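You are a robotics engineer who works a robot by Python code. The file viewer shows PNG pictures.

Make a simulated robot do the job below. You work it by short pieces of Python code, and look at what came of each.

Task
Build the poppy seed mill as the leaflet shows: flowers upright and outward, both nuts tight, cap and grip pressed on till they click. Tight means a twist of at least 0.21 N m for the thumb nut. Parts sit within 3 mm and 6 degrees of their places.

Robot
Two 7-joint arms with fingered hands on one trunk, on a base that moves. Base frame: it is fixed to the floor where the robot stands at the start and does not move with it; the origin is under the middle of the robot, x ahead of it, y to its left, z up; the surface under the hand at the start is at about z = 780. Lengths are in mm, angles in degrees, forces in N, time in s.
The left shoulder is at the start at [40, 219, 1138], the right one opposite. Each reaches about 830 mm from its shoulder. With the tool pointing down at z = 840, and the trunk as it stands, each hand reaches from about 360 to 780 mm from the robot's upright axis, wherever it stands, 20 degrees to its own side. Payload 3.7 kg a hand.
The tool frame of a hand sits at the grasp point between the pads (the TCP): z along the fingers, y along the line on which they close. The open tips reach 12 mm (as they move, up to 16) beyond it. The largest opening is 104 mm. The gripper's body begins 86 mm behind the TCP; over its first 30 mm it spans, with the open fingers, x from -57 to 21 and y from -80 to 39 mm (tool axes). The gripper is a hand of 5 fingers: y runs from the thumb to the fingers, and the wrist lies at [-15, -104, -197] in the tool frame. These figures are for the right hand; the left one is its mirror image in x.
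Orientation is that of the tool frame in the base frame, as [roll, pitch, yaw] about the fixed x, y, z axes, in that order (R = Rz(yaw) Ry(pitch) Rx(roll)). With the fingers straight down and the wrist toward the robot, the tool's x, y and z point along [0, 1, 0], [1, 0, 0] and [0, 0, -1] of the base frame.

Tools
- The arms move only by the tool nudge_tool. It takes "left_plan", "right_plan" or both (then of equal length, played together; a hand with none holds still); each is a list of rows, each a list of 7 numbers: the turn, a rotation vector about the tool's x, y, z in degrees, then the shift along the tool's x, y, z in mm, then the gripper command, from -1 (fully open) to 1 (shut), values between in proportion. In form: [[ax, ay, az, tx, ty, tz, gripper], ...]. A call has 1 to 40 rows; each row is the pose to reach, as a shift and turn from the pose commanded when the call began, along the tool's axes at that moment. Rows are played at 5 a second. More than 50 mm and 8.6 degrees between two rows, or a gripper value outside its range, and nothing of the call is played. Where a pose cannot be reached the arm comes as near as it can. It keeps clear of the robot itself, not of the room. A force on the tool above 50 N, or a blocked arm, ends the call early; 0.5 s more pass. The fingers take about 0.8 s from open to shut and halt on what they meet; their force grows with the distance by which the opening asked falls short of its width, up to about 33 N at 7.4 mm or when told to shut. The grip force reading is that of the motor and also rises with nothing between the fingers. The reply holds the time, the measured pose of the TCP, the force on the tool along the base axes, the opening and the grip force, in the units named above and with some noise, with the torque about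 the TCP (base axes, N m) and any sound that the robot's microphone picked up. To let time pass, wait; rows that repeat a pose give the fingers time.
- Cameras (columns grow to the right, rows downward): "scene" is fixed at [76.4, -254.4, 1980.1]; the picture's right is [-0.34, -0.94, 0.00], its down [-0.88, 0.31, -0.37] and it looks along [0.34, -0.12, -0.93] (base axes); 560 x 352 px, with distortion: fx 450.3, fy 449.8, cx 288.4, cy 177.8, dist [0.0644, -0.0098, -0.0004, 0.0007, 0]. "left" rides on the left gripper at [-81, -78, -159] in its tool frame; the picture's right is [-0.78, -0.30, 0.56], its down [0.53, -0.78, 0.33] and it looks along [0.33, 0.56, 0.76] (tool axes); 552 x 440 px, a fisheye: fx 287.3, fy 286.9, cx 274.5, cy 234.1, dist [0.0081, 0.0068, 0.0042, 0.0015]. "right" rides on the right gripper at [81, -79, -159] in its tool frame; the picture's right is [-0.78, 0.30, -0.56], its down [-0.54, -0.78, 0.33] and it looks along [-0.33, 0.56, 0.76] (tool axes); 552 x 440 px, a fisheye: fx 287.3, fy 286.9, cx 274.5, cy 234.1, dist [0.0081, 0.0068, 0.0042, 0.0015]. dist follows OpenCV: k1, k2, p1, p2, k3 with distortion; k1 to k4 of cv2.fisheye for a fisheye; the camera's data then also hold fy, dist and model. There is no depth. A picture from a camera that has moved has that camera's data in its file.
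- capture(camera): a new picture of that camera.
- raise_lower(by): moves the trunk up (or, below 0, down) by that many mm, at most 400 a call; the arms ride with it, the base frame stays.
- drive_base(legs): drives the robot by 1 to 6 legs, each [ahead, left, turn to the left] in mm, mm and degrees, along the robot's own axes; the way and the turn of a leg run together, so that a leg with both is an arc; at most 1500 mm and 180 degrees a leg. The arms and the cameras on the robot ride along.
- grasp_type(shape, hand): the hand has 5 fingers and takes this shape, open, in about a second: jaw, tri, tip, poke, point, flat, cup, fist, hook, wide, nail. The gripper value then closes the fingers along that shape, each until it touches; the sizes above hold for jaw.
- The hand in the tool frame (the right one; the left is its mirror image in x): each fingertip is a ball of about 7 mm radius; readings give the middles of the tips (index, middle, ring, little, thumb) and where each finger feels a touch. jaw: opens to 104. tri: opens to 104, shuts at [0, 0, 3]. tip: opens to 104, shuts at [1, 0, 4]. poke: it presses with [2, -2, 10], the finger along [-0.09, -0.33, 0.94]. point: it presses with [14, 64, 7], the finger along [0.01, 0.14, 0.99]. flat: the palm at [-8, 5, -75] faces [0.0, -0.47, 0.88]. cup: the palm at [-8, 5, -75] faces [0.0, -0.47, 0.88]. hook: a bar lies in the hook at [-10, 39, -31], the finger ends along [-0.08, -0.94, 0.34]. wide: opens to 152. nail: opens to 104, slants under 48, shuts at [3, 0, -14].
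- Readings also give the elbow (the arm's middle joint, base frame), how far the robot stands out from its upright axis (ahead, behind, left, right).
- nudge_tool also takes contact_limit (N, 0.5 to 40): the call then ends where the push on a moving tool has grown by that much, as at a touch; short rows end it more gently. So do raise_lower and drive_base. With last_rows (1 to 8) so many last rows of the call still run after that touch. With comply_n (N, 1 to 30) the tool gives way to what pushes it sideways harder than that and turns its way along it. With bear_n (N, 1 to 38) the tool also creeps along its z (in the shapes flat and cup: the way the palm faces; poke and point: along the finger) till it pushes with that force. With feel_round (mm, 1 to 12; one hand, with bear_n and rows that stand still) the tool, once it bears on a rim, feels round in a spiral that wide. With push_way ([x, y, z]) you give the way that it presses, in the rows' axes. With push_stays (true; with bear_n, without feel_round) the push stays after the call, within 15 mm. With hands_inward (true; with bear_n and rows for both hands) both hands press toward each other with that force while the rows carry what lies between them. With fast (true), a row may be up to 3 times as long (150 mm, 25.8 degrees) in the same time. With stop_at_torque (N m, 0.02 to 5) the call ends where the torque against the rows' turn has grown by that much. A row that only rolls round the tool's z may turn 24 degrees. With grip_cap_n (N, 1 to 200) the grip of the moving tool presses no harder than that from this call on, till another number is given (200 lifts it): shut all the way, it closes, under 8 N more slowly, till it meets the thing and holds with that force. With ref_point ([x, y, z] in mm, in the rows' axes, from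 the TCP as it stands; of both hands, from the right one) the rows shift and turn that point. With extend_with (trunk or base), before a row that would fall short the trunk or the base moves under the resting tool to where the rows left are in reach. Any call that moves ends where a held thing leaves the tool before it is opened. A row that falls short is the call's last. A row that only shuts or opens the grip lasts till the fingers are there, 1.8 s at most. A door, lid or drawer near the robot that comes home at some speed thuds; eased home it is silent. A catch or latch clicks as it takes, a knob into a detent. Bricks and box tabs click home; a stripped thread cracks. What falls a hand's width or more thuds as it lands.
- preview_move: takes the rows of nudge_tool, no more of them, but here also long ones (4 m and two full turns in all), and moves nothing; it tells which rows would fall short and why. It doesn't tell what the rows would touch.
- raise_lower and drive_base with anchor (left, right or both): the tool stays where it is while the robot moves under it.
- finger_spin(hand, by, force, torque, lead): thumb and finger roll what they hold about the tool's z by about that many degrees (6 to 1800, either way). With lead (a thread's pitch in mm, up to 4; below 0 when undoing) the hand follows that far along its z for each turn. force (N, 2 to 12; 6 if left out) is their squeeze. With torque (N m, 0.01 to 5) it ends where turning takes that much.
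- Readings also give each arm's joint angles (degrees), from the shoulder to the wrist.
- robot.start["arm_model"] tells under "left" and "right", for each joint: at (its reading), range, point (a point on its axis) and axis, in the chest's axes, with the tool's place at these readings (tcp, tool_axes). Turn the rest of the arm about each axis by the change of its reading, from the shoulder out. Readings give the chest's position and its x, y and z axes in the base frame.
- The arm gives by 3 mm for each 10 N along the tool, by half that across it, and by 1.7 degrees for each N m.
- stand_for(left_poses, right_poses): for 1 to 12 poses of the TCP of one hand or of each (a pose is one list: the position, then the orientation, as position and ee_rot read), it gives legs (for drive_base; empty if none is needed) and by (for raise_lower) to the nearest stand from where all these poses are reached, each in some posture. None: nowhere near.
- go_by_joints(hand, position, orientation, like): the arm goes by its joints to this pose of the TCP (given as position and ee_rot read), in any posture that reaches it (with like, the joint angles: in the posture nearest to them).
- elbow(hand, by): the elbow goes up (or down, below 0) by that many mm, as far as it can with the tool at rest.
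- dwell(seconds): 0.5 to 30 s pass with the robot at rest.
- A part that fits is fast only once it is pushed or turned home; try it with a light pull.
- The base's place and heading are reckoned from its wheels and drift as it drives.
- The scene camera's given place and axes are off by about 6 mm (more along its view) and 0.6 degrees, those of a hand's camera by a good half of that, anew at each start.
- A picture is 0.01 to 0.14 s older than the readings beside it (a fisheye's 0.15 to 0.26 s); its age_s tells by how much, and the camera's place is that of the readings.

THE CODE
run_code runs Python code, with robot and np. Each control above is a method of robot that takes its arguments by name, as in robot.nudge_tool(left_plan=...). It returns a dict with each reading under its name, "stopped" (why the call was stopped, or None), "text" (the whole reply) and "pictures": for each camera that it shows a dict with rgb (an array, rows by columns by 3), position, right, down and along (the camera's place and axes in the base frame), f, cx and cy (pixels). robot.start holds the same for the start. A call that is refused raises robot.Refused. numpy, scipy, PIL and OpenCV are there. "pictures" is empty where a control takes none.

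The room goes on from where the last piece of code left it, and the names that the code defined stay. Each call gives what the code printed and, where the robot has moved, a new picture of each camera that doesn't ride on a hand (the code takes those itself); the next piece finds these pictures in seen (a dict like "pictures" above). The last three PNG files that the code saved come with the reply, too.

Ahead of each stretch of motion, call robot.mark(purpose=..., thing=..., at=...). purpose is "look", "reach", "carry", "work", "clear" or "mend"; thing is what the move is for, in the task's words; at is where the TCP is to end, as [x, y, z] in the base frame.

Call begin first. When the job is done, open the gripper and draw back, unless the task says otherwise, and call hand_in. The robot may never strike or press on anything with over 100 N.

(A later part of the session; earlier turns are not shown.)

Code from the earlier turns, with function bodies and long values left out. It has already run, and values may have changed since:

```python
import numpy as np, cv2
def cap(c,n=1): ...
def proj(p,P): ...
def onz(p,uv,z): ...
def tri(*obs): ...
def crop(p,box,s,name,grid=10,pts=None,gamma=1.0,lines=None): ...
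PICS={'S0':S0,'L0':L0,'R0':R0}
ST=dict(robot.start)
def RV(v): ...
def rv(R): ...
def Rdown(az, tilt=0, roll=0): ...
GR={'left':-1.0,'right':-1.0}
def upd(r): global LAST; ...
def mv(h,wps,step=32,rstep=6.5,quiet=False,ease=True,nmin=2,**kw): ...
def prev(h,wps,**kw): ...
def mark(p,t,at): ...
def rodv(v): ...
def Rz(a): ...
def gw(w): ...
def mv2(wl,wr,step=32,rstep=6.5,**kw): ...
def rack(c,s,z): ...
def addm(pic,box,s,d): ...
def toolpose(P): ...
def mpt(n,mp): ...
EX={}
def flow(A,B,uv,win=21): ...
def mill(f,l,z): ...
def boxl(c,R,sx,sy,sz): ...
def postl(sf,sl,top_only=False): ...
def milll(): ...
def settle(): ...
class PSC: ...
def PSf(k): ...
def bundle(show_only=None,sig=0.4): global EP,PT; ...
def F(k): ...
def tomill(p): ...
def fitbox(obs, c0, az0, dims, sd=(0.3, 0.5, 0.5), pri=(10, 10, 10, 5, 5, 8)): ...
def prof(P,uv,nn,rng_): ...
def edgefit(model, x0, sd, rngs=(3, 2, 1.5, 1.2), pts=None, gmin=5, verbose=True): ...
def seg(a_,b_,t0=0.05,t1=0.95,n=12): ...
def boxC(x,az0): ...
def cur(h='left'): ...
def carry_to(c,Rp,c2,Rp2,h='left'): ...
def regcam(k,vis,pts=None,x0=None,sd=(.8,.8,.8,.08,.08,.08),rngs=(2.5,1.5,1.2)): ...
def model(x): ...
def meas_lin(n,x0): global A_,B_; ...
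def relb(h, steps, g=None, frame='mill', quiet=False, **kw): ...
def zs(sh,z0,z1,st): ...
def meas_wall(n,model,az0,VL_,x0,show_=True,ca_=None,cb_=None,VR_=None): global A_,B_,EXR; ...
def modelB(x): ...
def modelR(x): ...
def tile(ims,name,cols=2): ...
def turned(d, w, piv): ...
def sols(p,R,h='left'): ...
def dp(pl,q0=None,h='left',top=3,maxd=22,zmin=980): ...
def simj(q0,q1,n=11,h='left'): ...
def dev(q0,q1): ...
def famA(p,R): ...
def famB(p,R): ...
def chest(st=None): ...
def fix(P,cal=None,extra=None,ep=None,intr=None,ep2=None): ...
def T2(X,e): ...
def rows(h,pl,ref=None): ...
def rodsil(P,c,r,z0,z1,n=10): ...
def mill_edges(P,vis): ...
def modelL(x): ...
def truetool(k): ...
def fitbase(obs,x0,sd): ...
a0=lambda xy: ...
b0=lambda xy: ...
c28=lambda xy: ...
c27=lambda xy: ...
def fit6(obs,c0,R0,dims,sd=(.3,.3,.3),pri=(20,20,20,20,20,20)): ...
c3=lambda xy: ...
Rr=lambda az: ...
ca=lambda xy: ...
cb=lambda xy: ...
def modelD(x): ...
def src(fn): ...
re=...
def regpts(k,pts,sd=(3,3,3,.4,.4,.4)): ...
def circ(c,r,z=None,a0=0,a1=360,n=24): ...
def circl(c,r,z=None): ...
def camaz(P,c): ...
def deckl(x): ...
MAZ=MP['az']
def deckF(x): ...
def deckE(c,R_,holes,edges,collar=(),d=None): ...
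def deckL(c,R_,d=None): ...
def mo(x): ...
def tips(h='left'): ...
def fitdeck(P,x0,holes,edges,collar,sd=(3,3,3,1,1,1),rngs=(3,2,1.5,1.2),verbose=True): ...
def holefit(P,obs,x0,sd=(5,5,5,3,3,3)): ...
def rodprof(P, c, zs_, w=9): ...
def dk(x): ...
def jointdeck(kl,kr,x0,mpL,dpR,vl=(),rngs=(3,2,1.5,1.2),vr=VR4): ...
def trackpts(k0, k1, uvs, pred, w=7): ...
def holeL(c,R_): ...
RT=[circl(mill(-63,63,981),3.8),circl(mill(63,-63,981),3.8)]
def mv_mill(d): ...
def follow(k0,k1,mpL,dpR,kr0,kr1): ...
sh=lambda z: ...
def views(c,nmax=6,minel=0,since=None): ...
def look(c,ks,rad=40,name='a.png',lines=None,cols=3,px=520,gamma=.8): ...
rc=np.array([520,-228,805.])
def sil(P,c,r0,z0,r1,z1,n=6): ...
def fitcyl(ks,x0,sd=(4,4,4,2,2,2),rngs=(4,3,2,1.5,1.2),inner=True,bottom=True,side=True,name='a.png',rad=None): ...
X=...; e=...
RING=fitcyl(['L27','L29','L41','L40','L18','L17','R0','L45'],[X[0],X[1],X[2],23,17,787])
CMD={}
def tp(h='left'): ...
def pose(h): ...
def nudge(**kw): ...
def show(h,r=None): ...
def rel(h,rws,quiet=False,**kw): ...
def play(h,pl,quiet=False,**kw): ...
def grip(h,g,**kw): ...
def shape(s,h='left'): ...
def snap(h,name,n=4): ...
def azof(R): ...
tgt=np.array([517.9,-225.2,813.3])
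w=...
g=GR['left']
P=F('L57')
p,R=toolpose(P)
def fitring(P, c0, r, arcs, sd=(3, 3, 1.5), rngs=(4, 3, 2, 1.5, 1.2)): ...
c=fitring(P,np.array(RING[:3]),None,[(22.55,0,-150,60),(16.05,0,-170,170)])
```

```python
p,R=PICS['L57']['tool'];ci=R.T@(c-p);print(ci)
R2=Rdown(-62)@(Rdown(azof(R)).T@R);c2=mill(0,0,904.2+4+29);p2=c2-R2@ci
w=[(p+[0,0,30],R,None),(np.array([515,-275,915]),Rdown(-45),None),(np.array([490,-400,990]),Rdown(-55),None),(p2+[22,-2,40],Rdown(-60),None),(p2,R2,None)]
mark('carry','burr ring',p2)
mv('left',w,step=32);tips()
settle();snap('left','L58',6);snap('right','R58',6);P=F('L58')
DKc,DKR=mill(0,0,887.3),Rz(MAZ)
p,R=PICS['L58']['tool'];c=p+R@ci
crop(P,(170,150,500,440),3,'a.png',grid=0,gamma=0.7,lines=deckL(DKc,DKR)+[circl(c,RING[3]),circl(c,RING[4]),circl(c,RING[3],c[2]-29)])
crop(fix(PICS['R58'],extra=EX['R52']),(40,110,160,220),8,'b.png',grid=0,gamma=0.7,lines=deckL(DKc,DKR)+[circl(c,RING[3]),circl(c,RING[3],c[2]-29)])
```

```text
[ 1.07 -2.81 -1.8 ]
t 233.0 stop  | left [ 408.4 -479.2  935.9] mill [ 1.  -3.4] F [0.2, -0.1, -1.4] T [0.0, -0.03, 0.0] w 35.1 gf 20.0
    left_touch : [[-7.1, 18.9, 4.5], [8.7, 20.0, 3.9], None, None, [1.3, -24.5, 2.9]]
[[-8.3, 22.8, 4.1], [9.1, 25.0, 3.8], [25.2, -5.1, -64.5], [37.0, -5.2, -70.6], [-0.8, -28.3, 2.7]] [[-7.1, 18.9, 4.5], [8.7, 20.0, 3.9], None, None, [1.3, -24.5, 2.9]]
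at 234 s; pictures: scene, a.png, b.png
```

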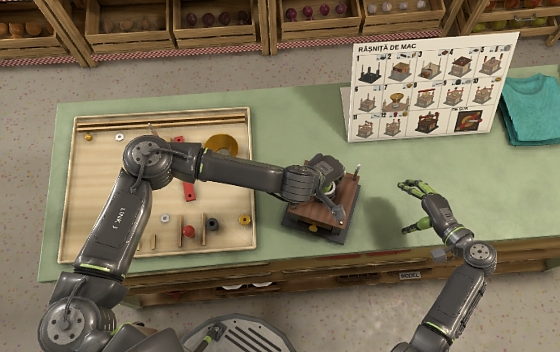

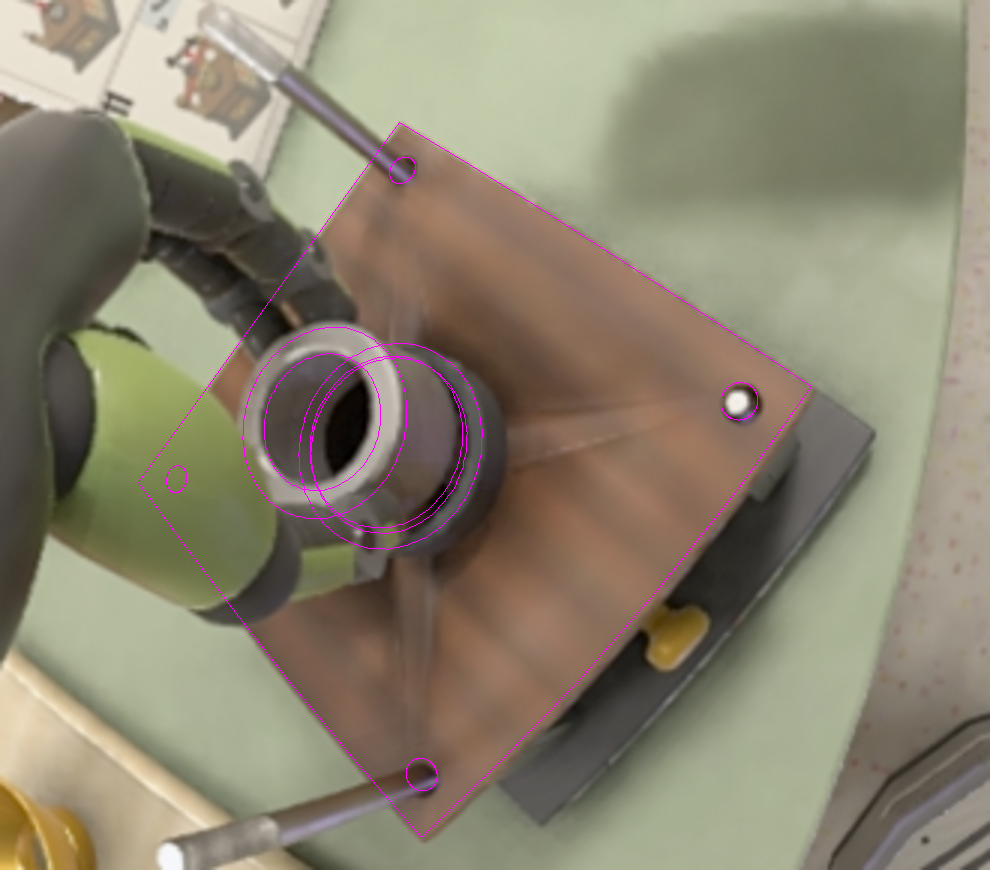

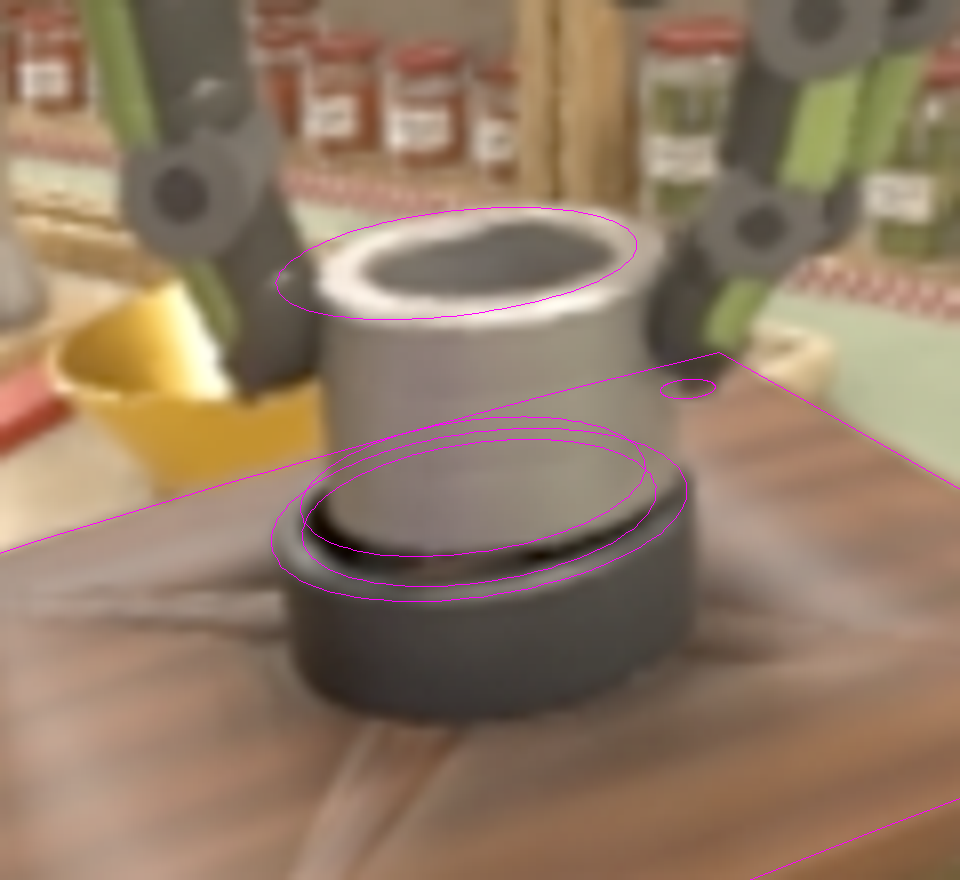

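```python
def axR(tx,ty): return Rz(MAZ)@rodv([tx,ty,0])@Rz(-MAZ)
def revE(P,c,Rt,items,x0c):
    # edges of a body of revolution: ('c',r,z,a0,a1) arc about the camera azimuth; ('s',r0,z0,r1,z1,side) outline
    E=[];pl=Rt.T@(P['position']-c);a=np.degrees(np.arctan2(pl[1],pl[0]));D=np.hypot(pl[0],pl[1])
    for it in items:
        if it[0]=='c': E.append(c+circ([0,0,0],it[1],it[2],a+it[3],a+it[4],it[5] if len(it)>5 else 12)@Rt.T)
        else:
            _,r0,z0,r1,z1,side=it;k=(r1-r0)/(z1-z0);ph=np.degrees(np.arccos(np.clip((r0+k*(pl[2]-z0))/D,-1,1)))
            for s in([-1,1] if side==0 else [side]):
                u=np.array([np.cos(np.radians(a+s*ph)),np.sin(np.radians(a+s*ph)),0]);E.append(c+seg(u*r0+[0,0,z0],u*r1+[0,0,z1],0,1,8)@Rt.T)
    return [(P,e) for e in E]
def revL(c,Rt,prof_): return [c+circl([0,0,0],r,z)@Rt.T for r,z in prof_]
DECK=[mill(0,0,887.3),Rz(MAZ)]
def regdeck(k,edges,holes=(),items=(),x0=None,vis=(),sd=(1.5,1.5,1.5,.15,.15,.15),rngs=(3,2,1.5,1.2),verbose=False):
    P=PICS[k];P['fl']=(P['rgb'].astype(np.float32)/255)**0.7*255;Em=mill_edges(P,list(vis)) if vis else []
    Ed=deckE(*DECK,holes,edges)
    def mo(x):
        Q=fix(P,extra=x);return [(Q,e) for e in Em+Ed]+revE(Q,DECK[0],np.eye(3),items,None)
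    EX[k]=edgefit(mo,np.zeros(6) if x0 is None else x0,sd,rngs=rngs,verbose=verbose);return F(k)
eR,eF,eL,eB=((1,-1),(-1,-1)),((-1,-1),(-1,1)),((-1,1),(1,1)),((1,1),(1,-1))
VR6=['Rzp',('Fzt',0.05,0.7),'Rzt',('BRoo',0.05,.75),('rodBR',895,970),('rodFL',895,950)]
PL=regdeck('L58',[(*eR,.05,.95),(*eF,.05,.95),(*eL,.03,.3)],[(-1,-1)],[('c',27.5,0,-60,60),('c',27.5,16.9,-70,70)],vis=[('rodBR',900,950),('rodFL',895,950)],verbose=True)
PR=regdeck('R58',[(*eR,.05,.95),(*eF,.05,.95)],[],[('c',27.5,0,-70,70),('s',27.5,2,27.5,14,0)],x0=EX['R52'],vis=VR6,verbose=True)
def mo(x):
    c=mill(*x[:3]);Rt=axR(*x[3:5]);H=x[5]
    return revE(PL,c,Rt,[('c',22.55,H,-150,60),('c',16.05,H,-170,170,16),('c',22.55,0,-50,50)],0)+revE(PR,c,Rt,[('c',22.55,0,-70,70),('c',16.05,H,-170,170,16),('s',22.55,3,22.55,15,0),('c',22.55,H,-70,70)],0)
x=edgefit(mo,[1,-3,908,0,0,29],[4,4,3,3,3,1],rngs=(4,3,2,1.5,1.2))
c=mill(*x[:3]);Rt=axR(*x[3:5]);L_=deckL(*DECK)+revL(c,Rt,[(22.55,0),(22.55,x[5]),(16.05,x[5])])
a=crop(PL,(240,240,350,350),8,None,grid=0,gamma=0.7,lines=L_);b=crop(PR,(50,110,160,220),8,None,grid=0,gamma=0.7,lines=L_);tile([a,b],'a.png',2)
```

```text
x [ 0.72 -0.22  0.92  0.12 -0.15  0.1 ] sd [0.52 0.44 0.28 0.11 0.12 0.07]
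  edge res ['-0.7/0.1/10', '-0.2/0.1/10', '0.2/0.1/10', '1.0/0.6/9', '0.0/0.7/12', '-0.8/0.4/14', '-0.3/0.4/9', '-0.2/0.2/14', '0.2/0.4/12', '0.6/0.6/11']
x [-0.26  0.1   0.57  0.2  -0.16  0.16] sd [0.41 0.49 0.41 0.08 0.09 0.08]
  edge res ['0.4/0.1/12', '0.0/0.4/12', '-0.1/0.1/12', '0.0/0.2/12', '0.1/0.6/10', '0.1/0.4/10', '0.2/0.2/10', '0.1/0.2/10', '-0.0/0.1/14', '-0.2/0.4/14', '-1.0/0.2/11', '-0.5/0.2/8', '-0.6/0.3/8']
x [  1.72  -1.61 908.42   0.24   1.07  28.07] sd [0.19 0.21 0.21 0.42 0.44 0.21]
  edge res ['0.1/0.7/8', '-0.5/0.5/16', '0.0/0.2/11', '0.0/0.3/12', '-0.2/0.7/16', '-0.0/0.4/8', '0.6/0.2/7', '-0.0/0.5/11']
at 234 s; pictures: a.png
```

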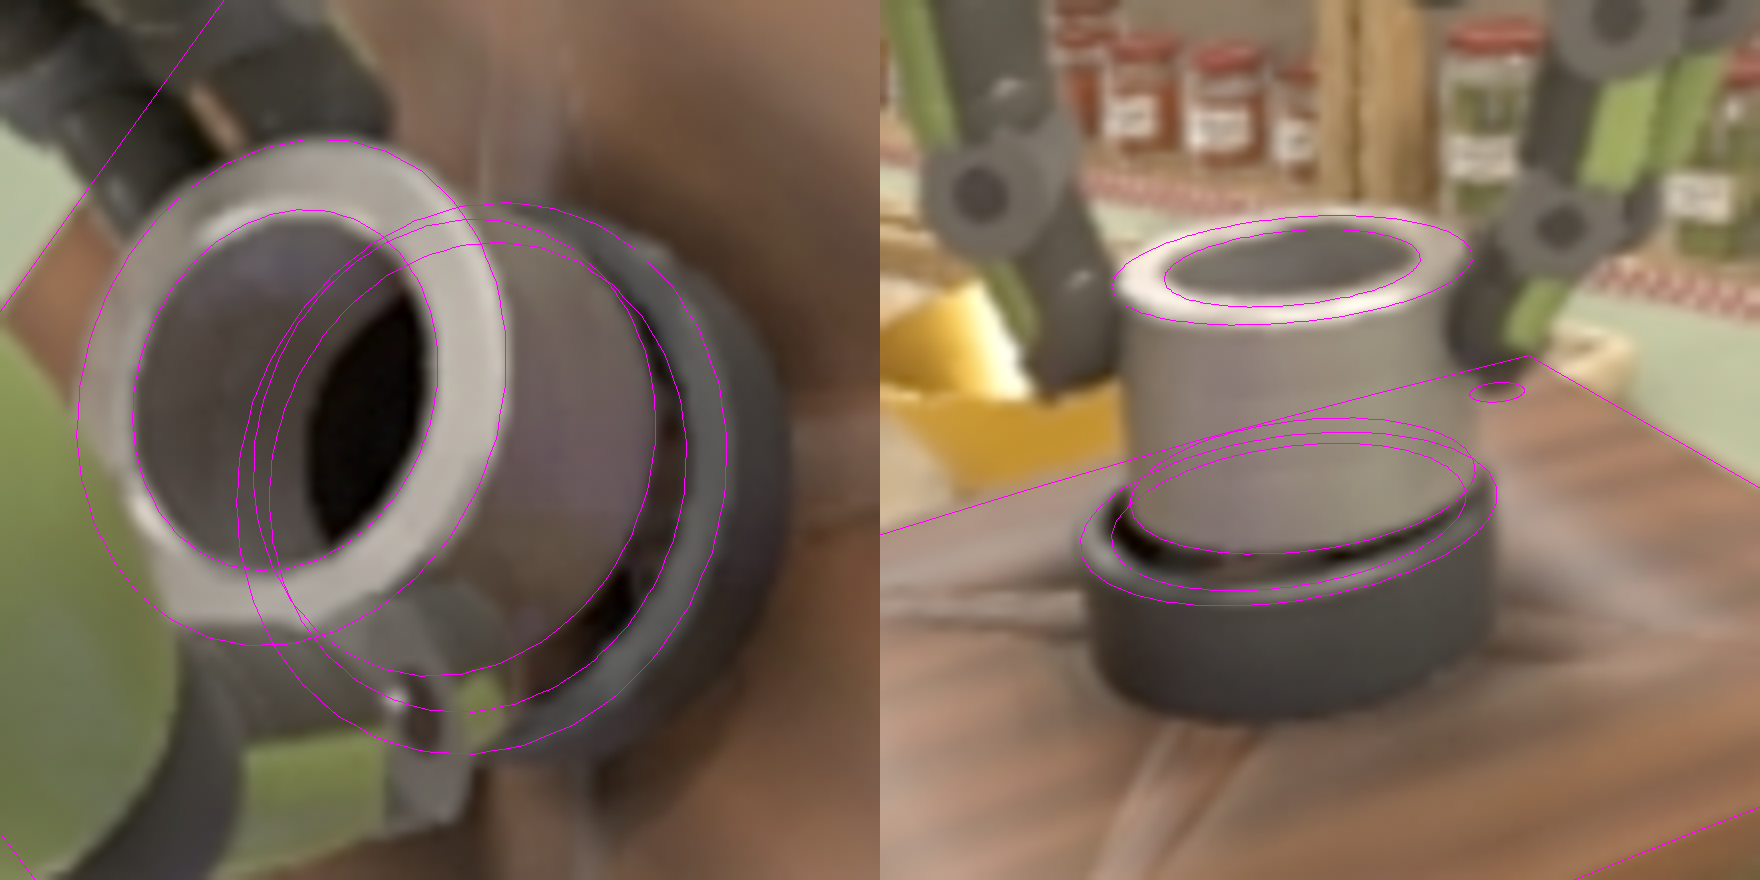

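```python
def corr(d,w,pivw,z): return turned([d[0],d[1],z],np.array(w,float),pivw)
p0,_=tp();pv=mv_mill(c-p0)
mark('carry','burr ring',p0+[0,0,-20])
st=[corr((-1.9,1.4),(-.2,-1,0),pv,z) for z in [-1,-2,-3.5,-5,-6.5,-8.5,-11,-14,-17,-19,-21,-22.5]]
r=relb('left',st,contact_limit=4);tips();print(mv_mill(tp()[0]-p0))
settle();snap('left','L59',4);snap('right','R59',4)
L_=deckL(*DECK)+revL(mill(0,0,887.3),np.eye(3),[(22.55,28.1),(16.05,28.1)])
a=crop(fix(PICS['L59'],extra=EX['L58']),(240,240,350,350),8,None,grid=0,gamma=0.7,lines=L_);b=crop(fix(PICS['R59'],extra=EX['R58']),(50,110,160,220),8,None,grid=0,gamma=0.7,lines=L_);tile([a,b],'a.png',2)
```

```text
t 236.5 stop stopped in row 12 (left hand): the force on the tool changed by as muc | left [ 407.2 -478.5  916.7] mill [-0.4 -3.5] F [-0.9, 0.3, -0.4] T [0.0, 0.04, -0.02] w 34.5 gf 20.0
    left_touch : [[-7.1, 17.8, 4.0], [8.8, 19.8, 2.9], None, None, [1.8, -23.9, 4.0]]
[[-8.9, 22.3, 4.1], [10.2, 23.9, 2.4], [24.8, -3.8, -65.4], [37.0, -5.2, -70.6], [0.9, -29.0, 3.2]] [[-7.1, 17.8, 4.0], [8.8, 19.8, 2.9], None, None, [1.8, -23.9, 4.0]]
[ -1.48  -0.16 -18.85]
at 237 s; pictures: scene, a.png
```

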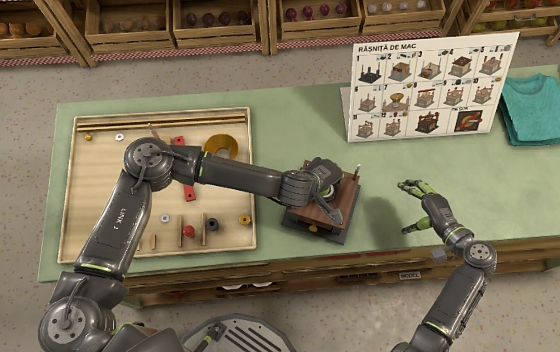

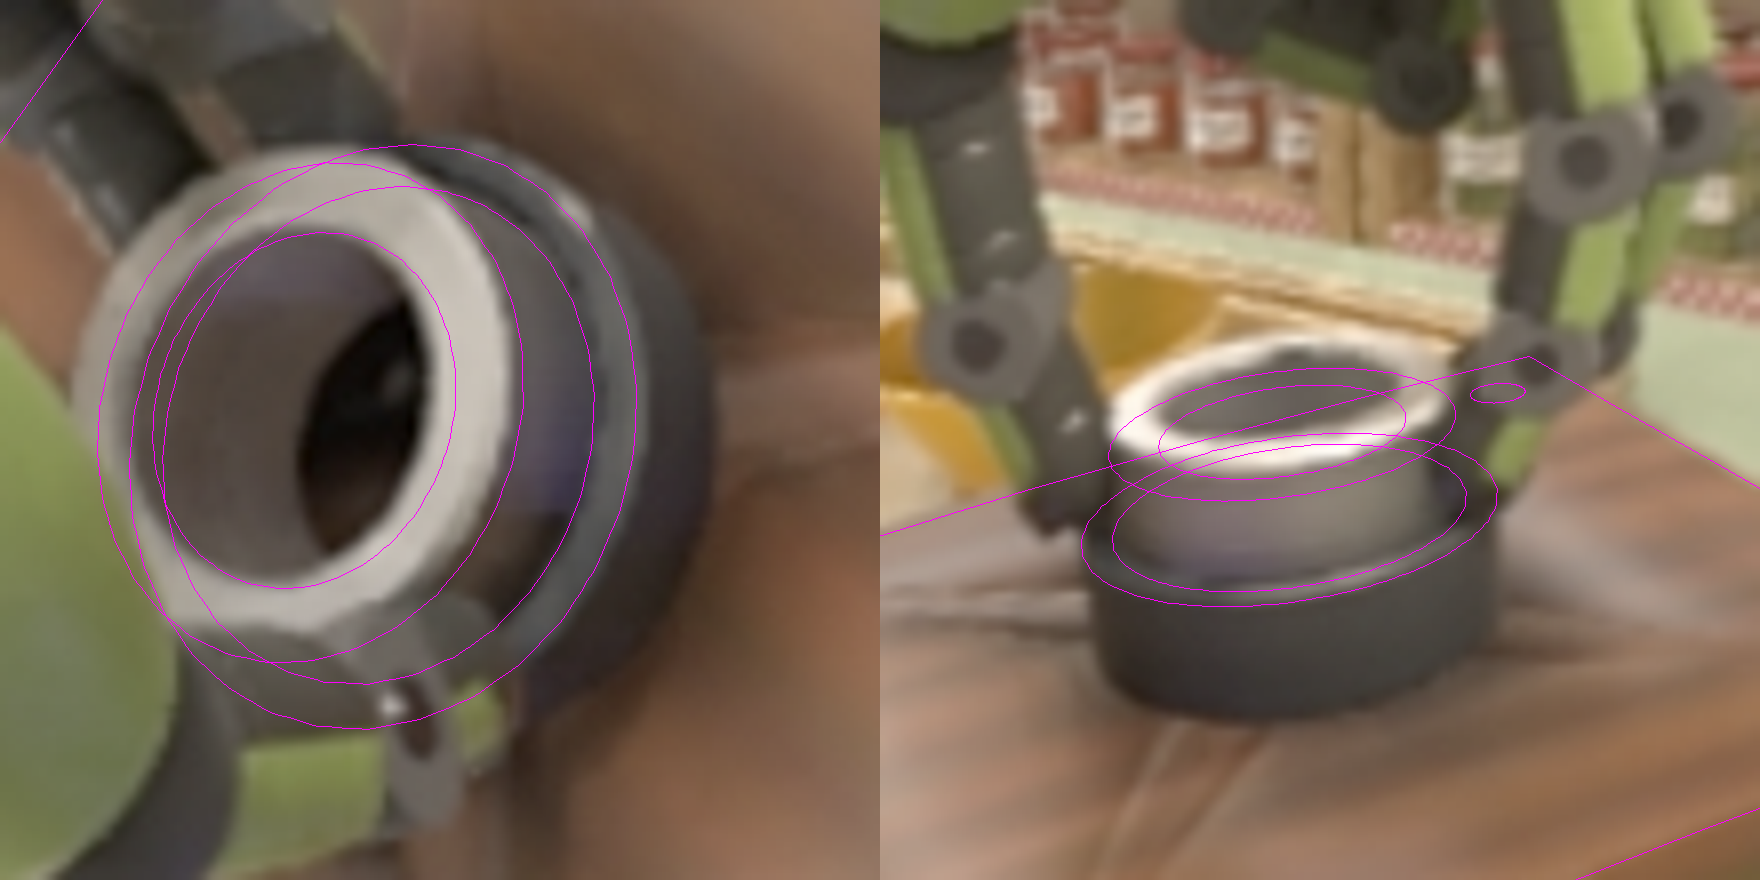

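```python
c=np.array([697.1,-58.7,825])
print([(d,k) for d,k,_ in views(c,14)])
SP1=fitcyl(['L46','L47','L49','L17','L45','R0','L0','L3'],[697.1,-58.7,852.4,10,4.8,786.5],sd=(3,3,3,1,1,2),rngs=(3,2,1.5,1.2))
snap('scene','S59',6)
PICS['S56']=dict(seen['scene'],name='scene') if False else None;del PICS['S56']
crop(F('S59'),(120,115,220,215),8,'b.png',grid=10)
```

```text
[(168, 'L35'), (182, 'L37'), (195, 'L47'), (196, 'L36'), (196, 'L38'), (196, 'L49'), (212, 'L48'), (216, 'L39'), (219, 'L34'), (230, 'L46'), (247, 'L20'), (376, 'L56'), (376, 'L57'), (407, 'L27')]
cyl [697.36 -58.27 851.36  10.82   4.39 786.12]
at 237 s; pictures: a.png, b.png
```

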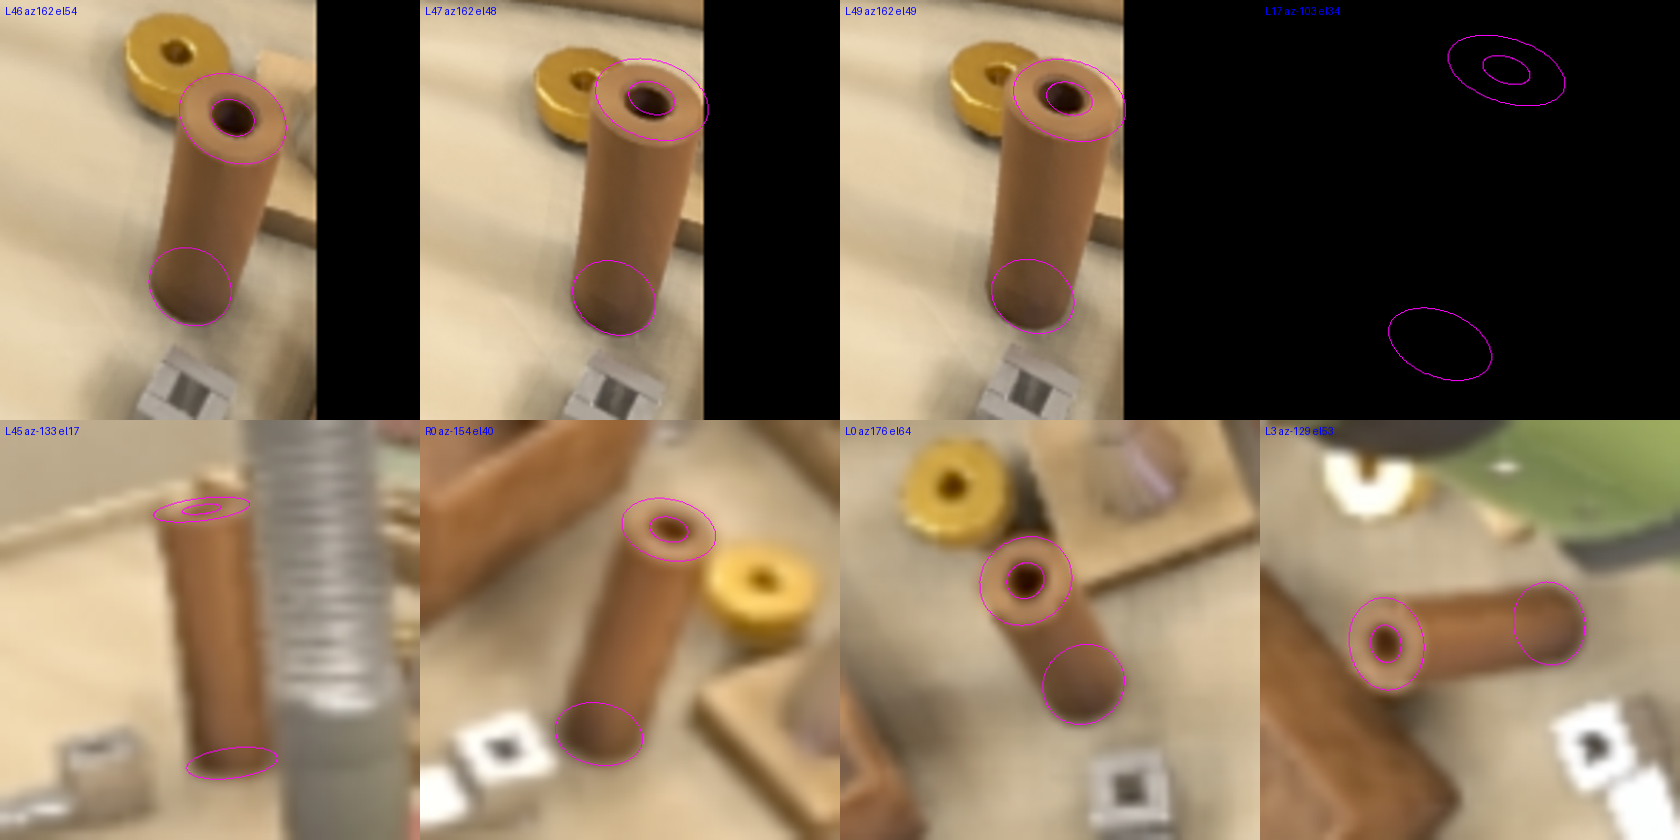

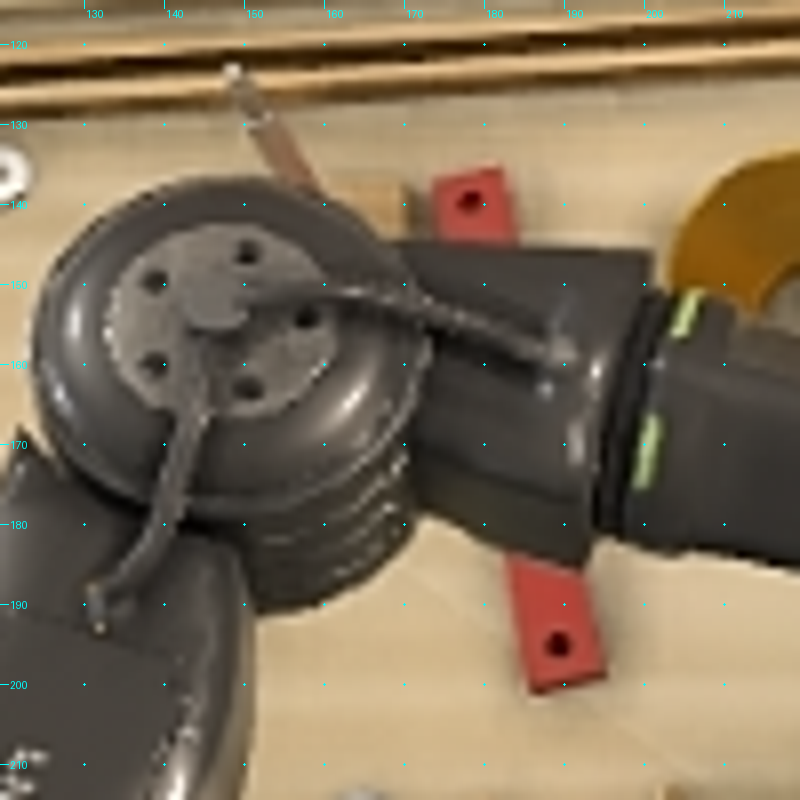

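```python
p,R=pose('left');tgt=np.array([697.4,-58.3,843.])
w=[(p+[0,0,30],R,None),(p+[50,20,80],Rdown(-52),None),(np.array([560,-300,1000]),Rdown(-15),gw(50)),(np.array([660,-80,965]),Rdown(30),gw(44)),(tgt+[-4,1,70],Rdown(41),None),(tgt+[0,0,30],Rdown(41),None),(tgt,Rdown(41),None)]
prev('left',w);print([famA(a[0],a[1]) for a in w[2:]])
mark('clear','burr ring',p+[50,20,80])
grip('left',gw(58))
mark('reach','sleeve (upright one)',tgt)
mv('left',w,step=36);tips()
settle();snap('left','L60',6);snap('right','R60',6);snap('scene','S60',4);P=F('L60')
crop(P,(0,0,552,440),2,'a.png',grid=0,gamma=0.8,lines=[circl(SP1[:3],SP1[3]),circl(SP1[:3],SP1[4]),circl(SP1[:3],SP1[3],786)])
L_=deckL(*DECK)+revL(mill(0,0,887.3),np.eye(3),[(22.55,28.1),(16.05,28.1)])
crop(fix(PICS['R60'],extra=EX['R58']),(50,110,160,220),8,'b.png',grid=0,gamma=0.7,lines=L_)
```

```text
26 every row is in reach
left fingertips at the last pose, as now bent (base frame): [[724.0, -48.0, 840.0], [712.0, -33.0, 841.0], [681.0, -40.0, 909.0], [672.0, -32.0, 915.0], [678.0, -75.0, 841.0]]
[(32, [111.0, 46.0, -115.0, 107.0, -116.0, 82.0, -79.0]), (18, [116.0, 74.0, -124.0, 112.0, -120.0, 97.0, -61.0]), (22, [101.0, 73.0, -117.0, 101.0, -121.0, 93.0, -55.0]), (26, [92.0, 71.0, -114.0, 98.0, -124.0, 89.0, -53.0]), (29, [86.0, 70.0, -112.0, 96.0, -126.0, 86.0, -51.0])]
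t 239.1 stop  | left [ 409.  -476.2  917.1] mill [-0.4 -0.7] F [-0.03, -0.12, -0.06] T [-0.01, 0.01, 0.02] w 57.9 gf 0.1
t 245.1 stop  | left [701.6 -59.  843.6] mill [-23.9 508.4] F [0.4, -0.1, 0.5] T [0.0, -0.01, -0.01] w 44.8 gf 0.1
[[-8.9, 28.6, 3.8], [9.0, 28.3, 4.7], [24.8, -7.6, -55.2], [35.8, -8.2, -62.4], [-0.3, -30.2, 2.8]] None
at 246 s; pictures: scene, a.png, b.png
```

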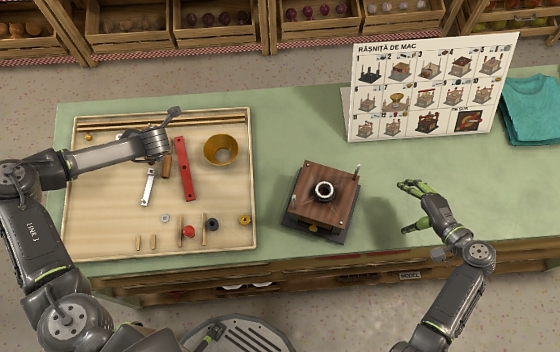

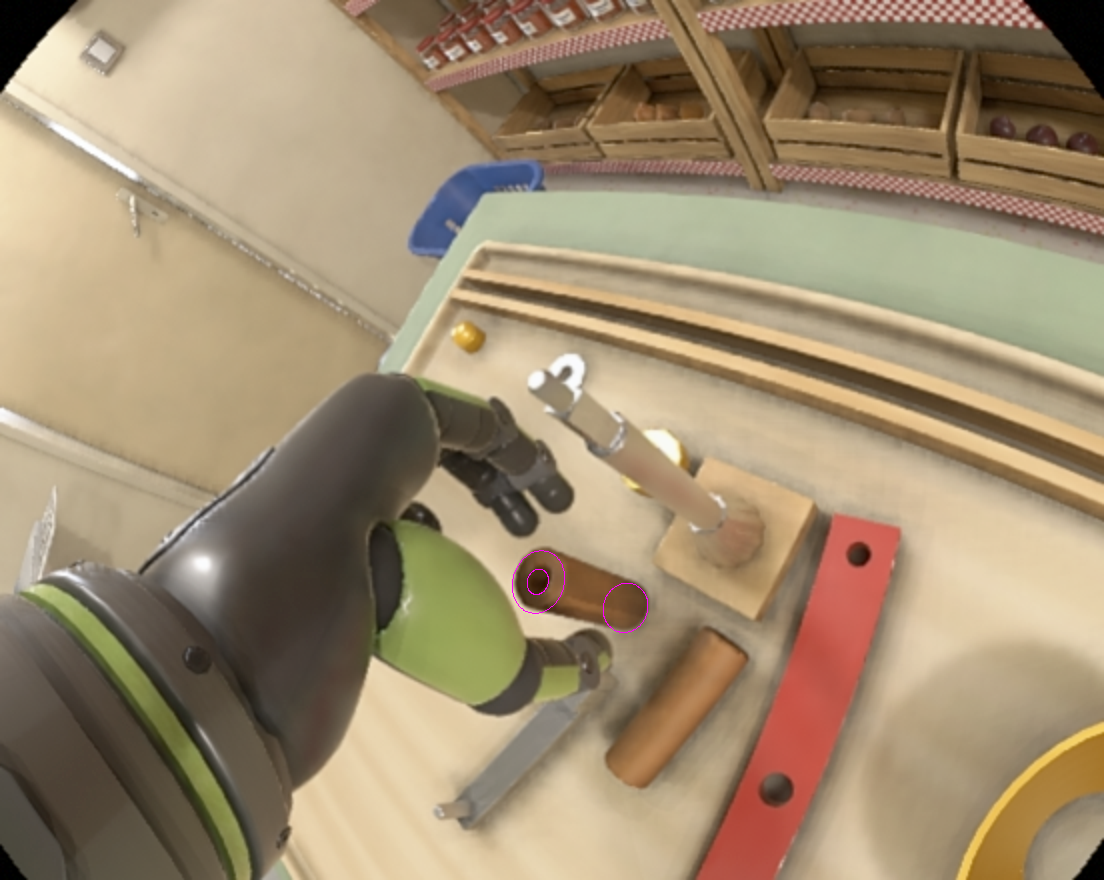

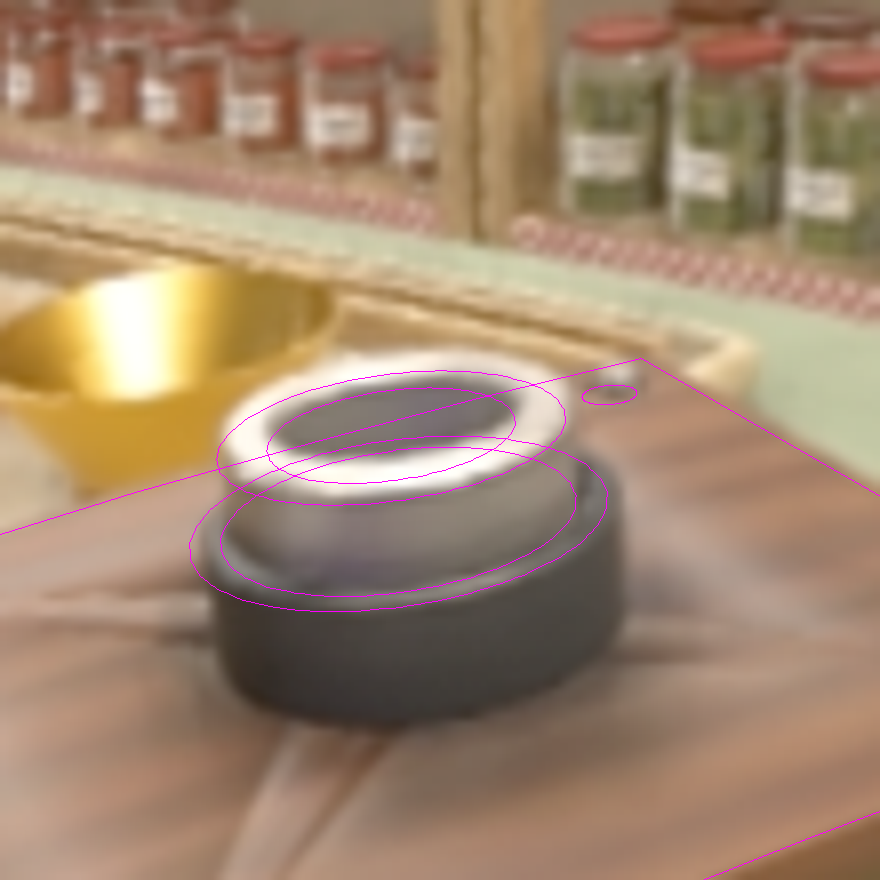

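```python
PR=regdeck('R60',[(*eR,.05,.95),(*eF,.05,.95)],[],[('c',27.5,0,-70,70),('s',27.5,2,27.5,14,0)],x0=EX['R58'],vis=VR6,verbose=True)
def mo(x):
    c=mill(*x[:3]);Rt=axR(*x[3:5])
    return revE(PR,c,Rt,[('c',16.05,0,-170,170,16),('c',22.55,0,-170,170,20)],0)
x=edgefit(mo,[0,0,916.5,0,0],[.5,.5,3,3,3],rngs=(3,2,1.5,1.2))
L_=deckL(*DECK)+revL(mill(*x[:3]),axR(*x[3:5]),[(22.55,0),(16.05,0)])
crop(PR,(50,110,160,220),8,'b.png',grid=0,gamma=0.7,lines=L_)
SP1b=fitcyl(['L46','L60'],SP1,sd=(3,3,1,.5,.5,1),rngs=(3,2,1.5,1.2),name=None)
P=F('L60')
def mo(x):
    u=np.array([np.cos(np.radians(x[2])),np.sin(np.radians(x[2])),0]);Rt=np.c_[np.cross([0,0,1],u),[0,0,1],u];c=np.array([x[0],x[1],786.3+10.8])
    return revE(P,c,Rt,[('s',10.8,-28,10.8,28,0),('c',10.8,32.6,-60,60),('c',10.8,-32.6,-60,60)],0)
a_,b_=onz(P,(362,324),797),onz(P,(314,383),797);print(a_,b_)
SP2=edgefit(mo,[*((a_+b_)/2)[:2],np.degrees(np.arctan2(*(a_-b_)[1::-1]))],[5,5,5],rngs=(4,3,2,1.5))
u=np.array([np.cos(np.radians(SP2[2])),np.sin(np.radians(SP2[2])),0]);Rt=np.c_[np.cross([0,0,1],u),[0,0,1],u];c=np.array([*SP2[:2],797.1])
crop(P,(240,160,470,430),4,'a.png',grid=0,gamma=0.8,lines=revL(c,Rt,[(10.8,32.6),(10.8,-32.6)])+[circl(SP1b[:3],10.8),circl(SP1b[:3],10.8,786.3)])
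```

```text
x [-1.95  0.3   0.57  0.2  -0.23  0.18] sd [0.41 0.48 0.4  0.09 0.09 0.08]
  edge res ['0.5/0.2/12', '-0.1/0.7/12', '-0.1/0.1/12', '-0.0/0.2/12', '-0.1/0.3/10', '-0.1/0.2/10', '0.3/0.2/10', '0.1/0.4/10', '-0.0/0.1/14', '-0.7/0.7/14', '-1.0/0.2/12', '0.1/0.1/8', '-0.1/0.2/8']
x [ -0.69   0.31 917.37   2.03  -0.08] sd [0.27 0.47 0.23 0.5  0.61]
  edge res ['-0.7/0.6/15', '0.0/0.4/20']
cyl [698.46 -58.43 850.42  10.83   4.5  786.13]
[ 691.6  -109.85  797.  ] [636.14 -86.38 797.  ]
x [664.83 -98.14 -22.03] sd [0.13 0.13 0.37]
  edge res ['-0.1/0.6/8', '0.1/0.2/8', '-0.5/0.7/12', '0.2/0.3/12']
at 246 s; pictures: b.png, a.png
```

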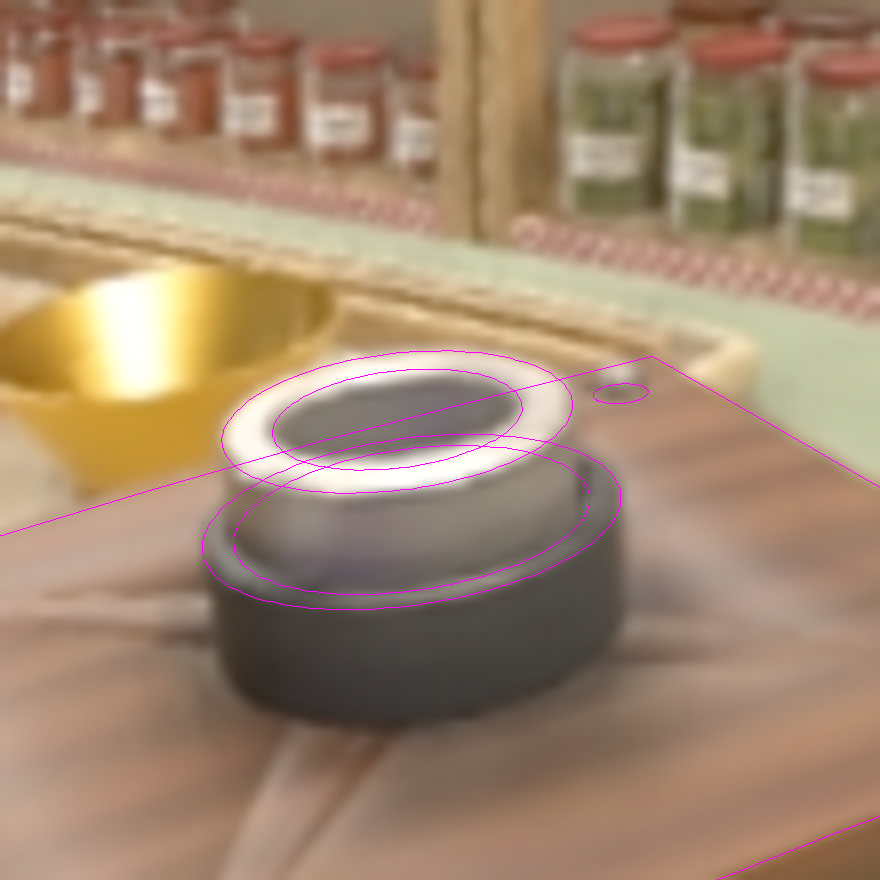

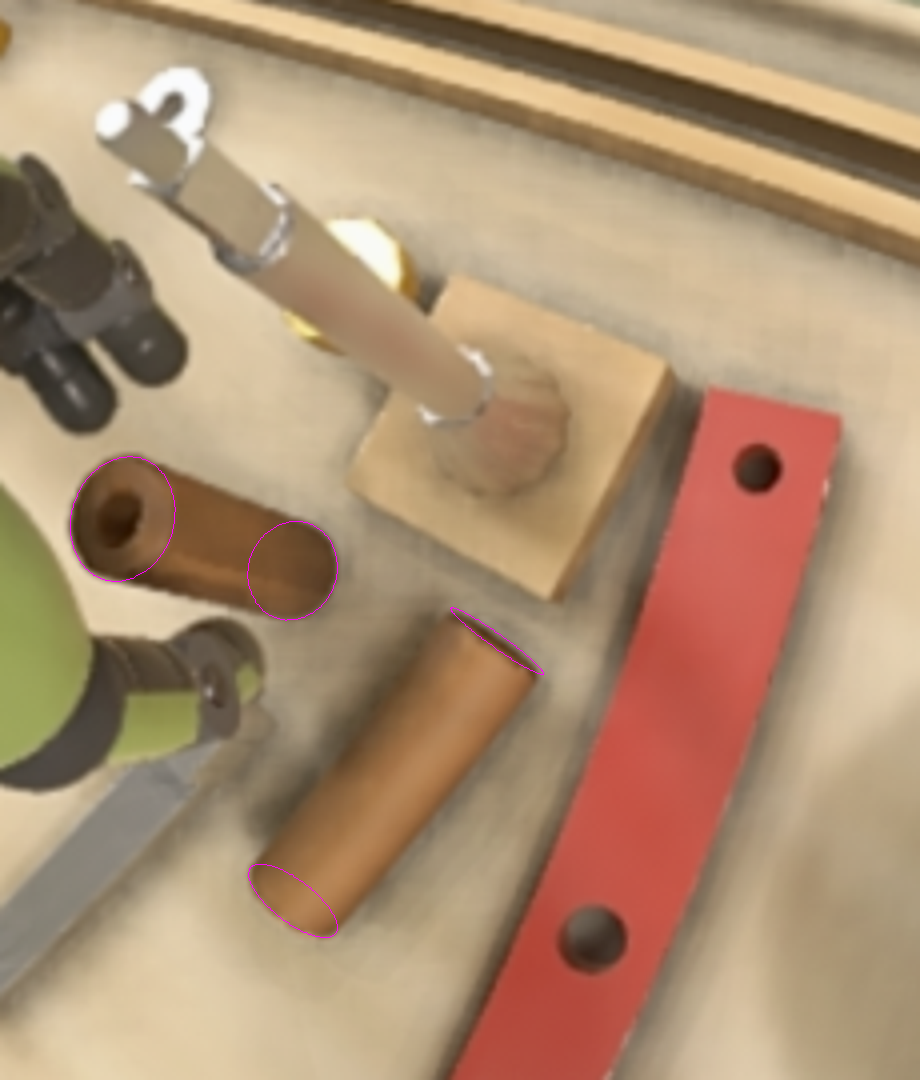

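```python
CV={}
MN=np.diag([.8**2]*3+[.25**2]*3)
def resetcmd(h): CMD[h]=tp(h);CV[h]=MN.copy()
def pose(h):
    if h not in CV: resetcmd(h)
    return CMD[h][0].copy(),CMD[h][1].copy()
def skew(v): return np.array([[0,-v[2],v[1]],[v[2],0,-v[0]],[-v[1],v[0],0]])
def nudge(**kw):
    st={h:pose(h) for h in('left','right') if h+'_plan' in kw}
    r=upd(robot.nudge_tool(**kw))
    for h,(p,R) in st.items():
        W=np.array(kw[h+'_plan'],float);w=W[-1];pm,Rm_=tp(h);C=CV[h].copy();mn=MN.copy()
        if r['stopped']:
            m=re.search(r'row (\d+)',r['stopped']);n=int(m.group(1)) if m else len(W)
            W0=np.vstack([np.zeros(7),W[:n]]);D=np.concatenate([np.linspace(W0[i],W0[i+1],10) for i in range(len(W0)-1)])
            e=[np.linalg.norm(p+R@d[3:6]-pm)**2/.64+np.linalg.norm(rv((R@rodv(d[:3])).T@Rm_))**2/.06 for d in D];i=int(np.argmin(e));w=D[i]
            t=R@(D[min(i+5,len(D)-1)][3:6]-D[max(i-5,0)][3:6]);t/=np.linalg.norm(t)+1e-9;C[:3,:3]+=9*np.outer(t,t);mn*=4
        d=R@w[3:6];pc,Rc=p+d,R@rodv(w[:3]);A=np.eye(6);A[:3,3:]=-skew(d)*np.pi/180;C=A@C@A.T+np.diag([.15**2]*3+[.02**2]*3)
        z=np.r_[pm-pc,rv(Rm_@Rc.T)]
        if any(k in kw for k in('bear_n','comply_n','ref_point','extend_with')) or z@np.linalg.solve(C+mn,z)>60: resetcmd(h);continue
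        K=C@np.linalg.inv(C+mn);x=K@z;CMD[h]=(pc+x[:3],rodv(x[3:])@Rc);CV[h]=(np.eye(6)-K)@C
    return r
import re
resetcmd('left');p,R=pose('left')
d=R.T@(np.array([698.0,-58.7,843.])-p);print(d);g=GR['left']
rel('left',[[0,0,0,*d,gw(36)],[0,0,0,*d,gw(36)]])
grip('left',1,grip_cap_n=12);tips()
snap('left','L61',6);P=F('L61')
crop(P,(230,230,350,350),8,'a.png',grid=0,gamma=0.7,lines=[circl(SP1b[:3],10.8),circl(SP1b[:3],10.8,786.3)])
```

```text
[ 2.98 -2.73  0.68]
t 246.5 stop  | left [697.6 -56.9 843. ] mill [-28.4 507.6] F [0.1, -0.9, -0.2] T [0.0, 0.03, 0.0] w 32.7 gf 0.0
t 248.2 stop  | left [697.6 -56.9 842.9] mill [-28.4 507.6] F [-0.02, -0.12, 0.29] T [-0.01, -0.02, 0.02] w 14.3 gf 10.1
    left_touch : [[-6.1, 10.4, 4.4], [4.9, 9.1, 4.1], None, None, [-0.4, -9.0, 3.2]]
[[-9.1, 12.8, 4.1], [7.7, 13.0, 3.4], [25.6, -5.9, -59.8], [35.8, -6.6, -65.9], [0.1, -15.3, 2.7]] [[-6.1, 10.4, 4.4], [4.9, 9.1, 4.1], None, None, [-0.4, -9.0, 3.2]]
at 248 s; pictures: scene, a.png
```

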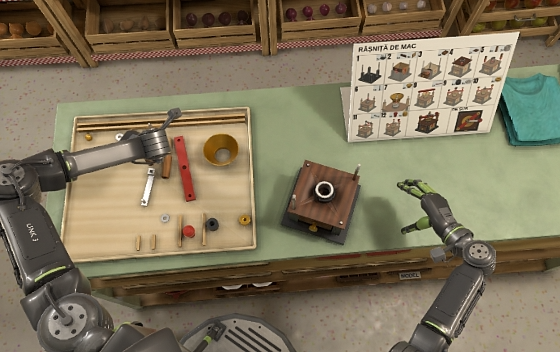

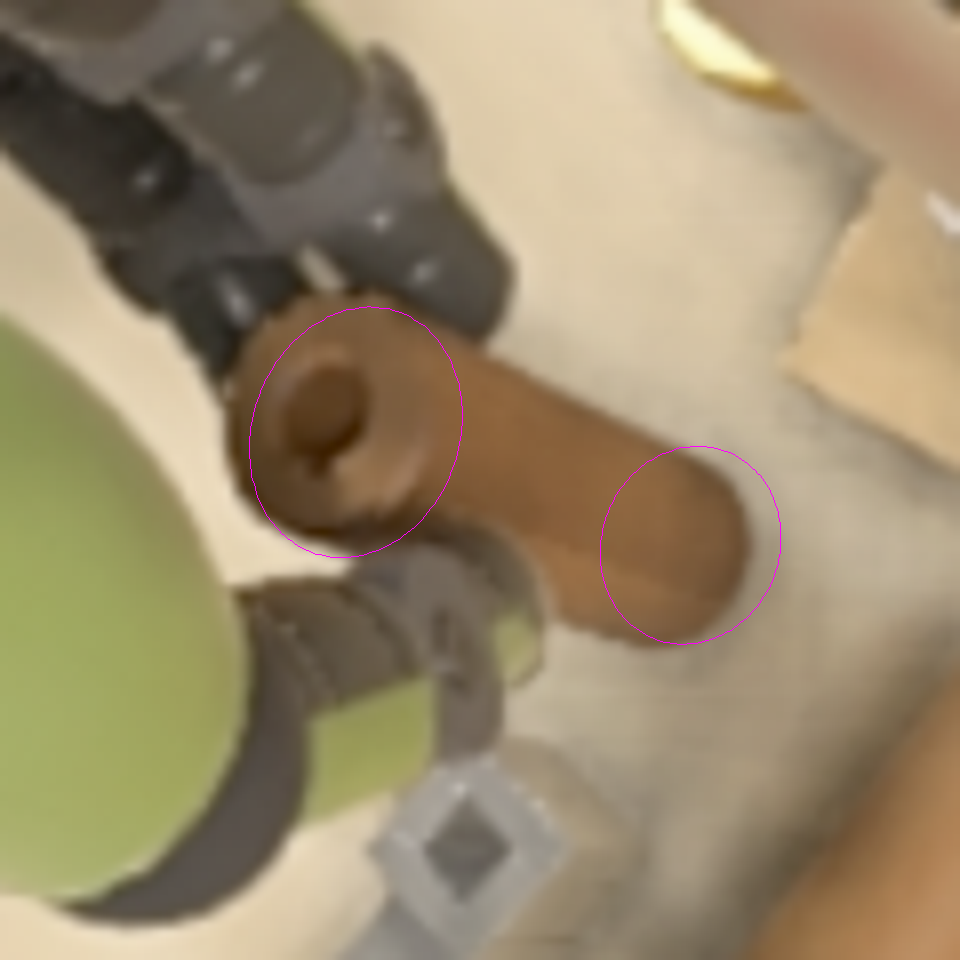

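```python
p,R=pose('left');p2=mill(63,-63,981+6+57)
w=[(p+[-2,1,45],R,None),(np.array([665,-65,965]),Rdown(30),None),(np.array([590,-230,1030]),Rdown(-12),None),(np.array([480,-480,1058]),Rdown(-55),None),(p2,Rdown(-68),None)]
prev('left',w);print([famA(a[0],a[1]) for a in w[1:]])
mark('carry','sleeve (upright one)',p2)
mv('left',w,step=36);tips()
settle();snap('left','L62',6);snap('right','R62',6);P=F('L62')
crop(P,(0,0,552,440),2,'a.png',grid=0,gamma=0.8,lines=deckL(*DECK)+RT)
crop(fix(PICS['R62'],extra=EX['R58']),(0,0,260,260),4,'b.png',grid=0,gamma=0.7,lines=deckL(*DECK)+RT)
```

```text
27 every row is in reach
left fingertips at the last pose, as now bent (base frame): [[413.0, -578.0, 1040.0], [429.0, -571.0, 1041.0], [437.0, -546.0, 1104.0], [447.0, -542.0, 1110.0], [411.0, -548.0, 1041.0]]
[(19, [118.0, 76.0, -127.0, 112.0, -121.0, 96.0, -63.0]), (29, [119.0, 58.0, -118.0, 114.0, -115.0, 84.0, -84.0]), (47, [103.0, 24.0, -98.0, 79.0, -108.0, 68.0, -123.0]), (30, [96.0, 7.0, -90.0, 58.0, -108.0, 64.0, -141.0])]
t 254.4 stop  | left [ 415.3 -563.  1043.9] mill [ 57.7 -65.4] F [0.0, -0.6, -0.3] T [-0.03, 0.01, 0.0] w 11.8 gf 11.7
    left_touch : [[-6.6, 9.4, 4.2], [4.8, 10.6, 4.9], None, None, [1.5, -8.8, 3.4]]
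[[-9.1, 12.8, 4.1], [9.5, 12.9, 4.1], [24.8, -3.9, -65.1], [36.6, -4.8, -69.8], [1.7, -13.9, 2.1]] [[-6.6, 9.4, 4.2], [4.8, 10.6, 4.9], None, None, [1.5, -8.8, 3.4]]
at 255 s; pictures: scene, a.png, b.png
```

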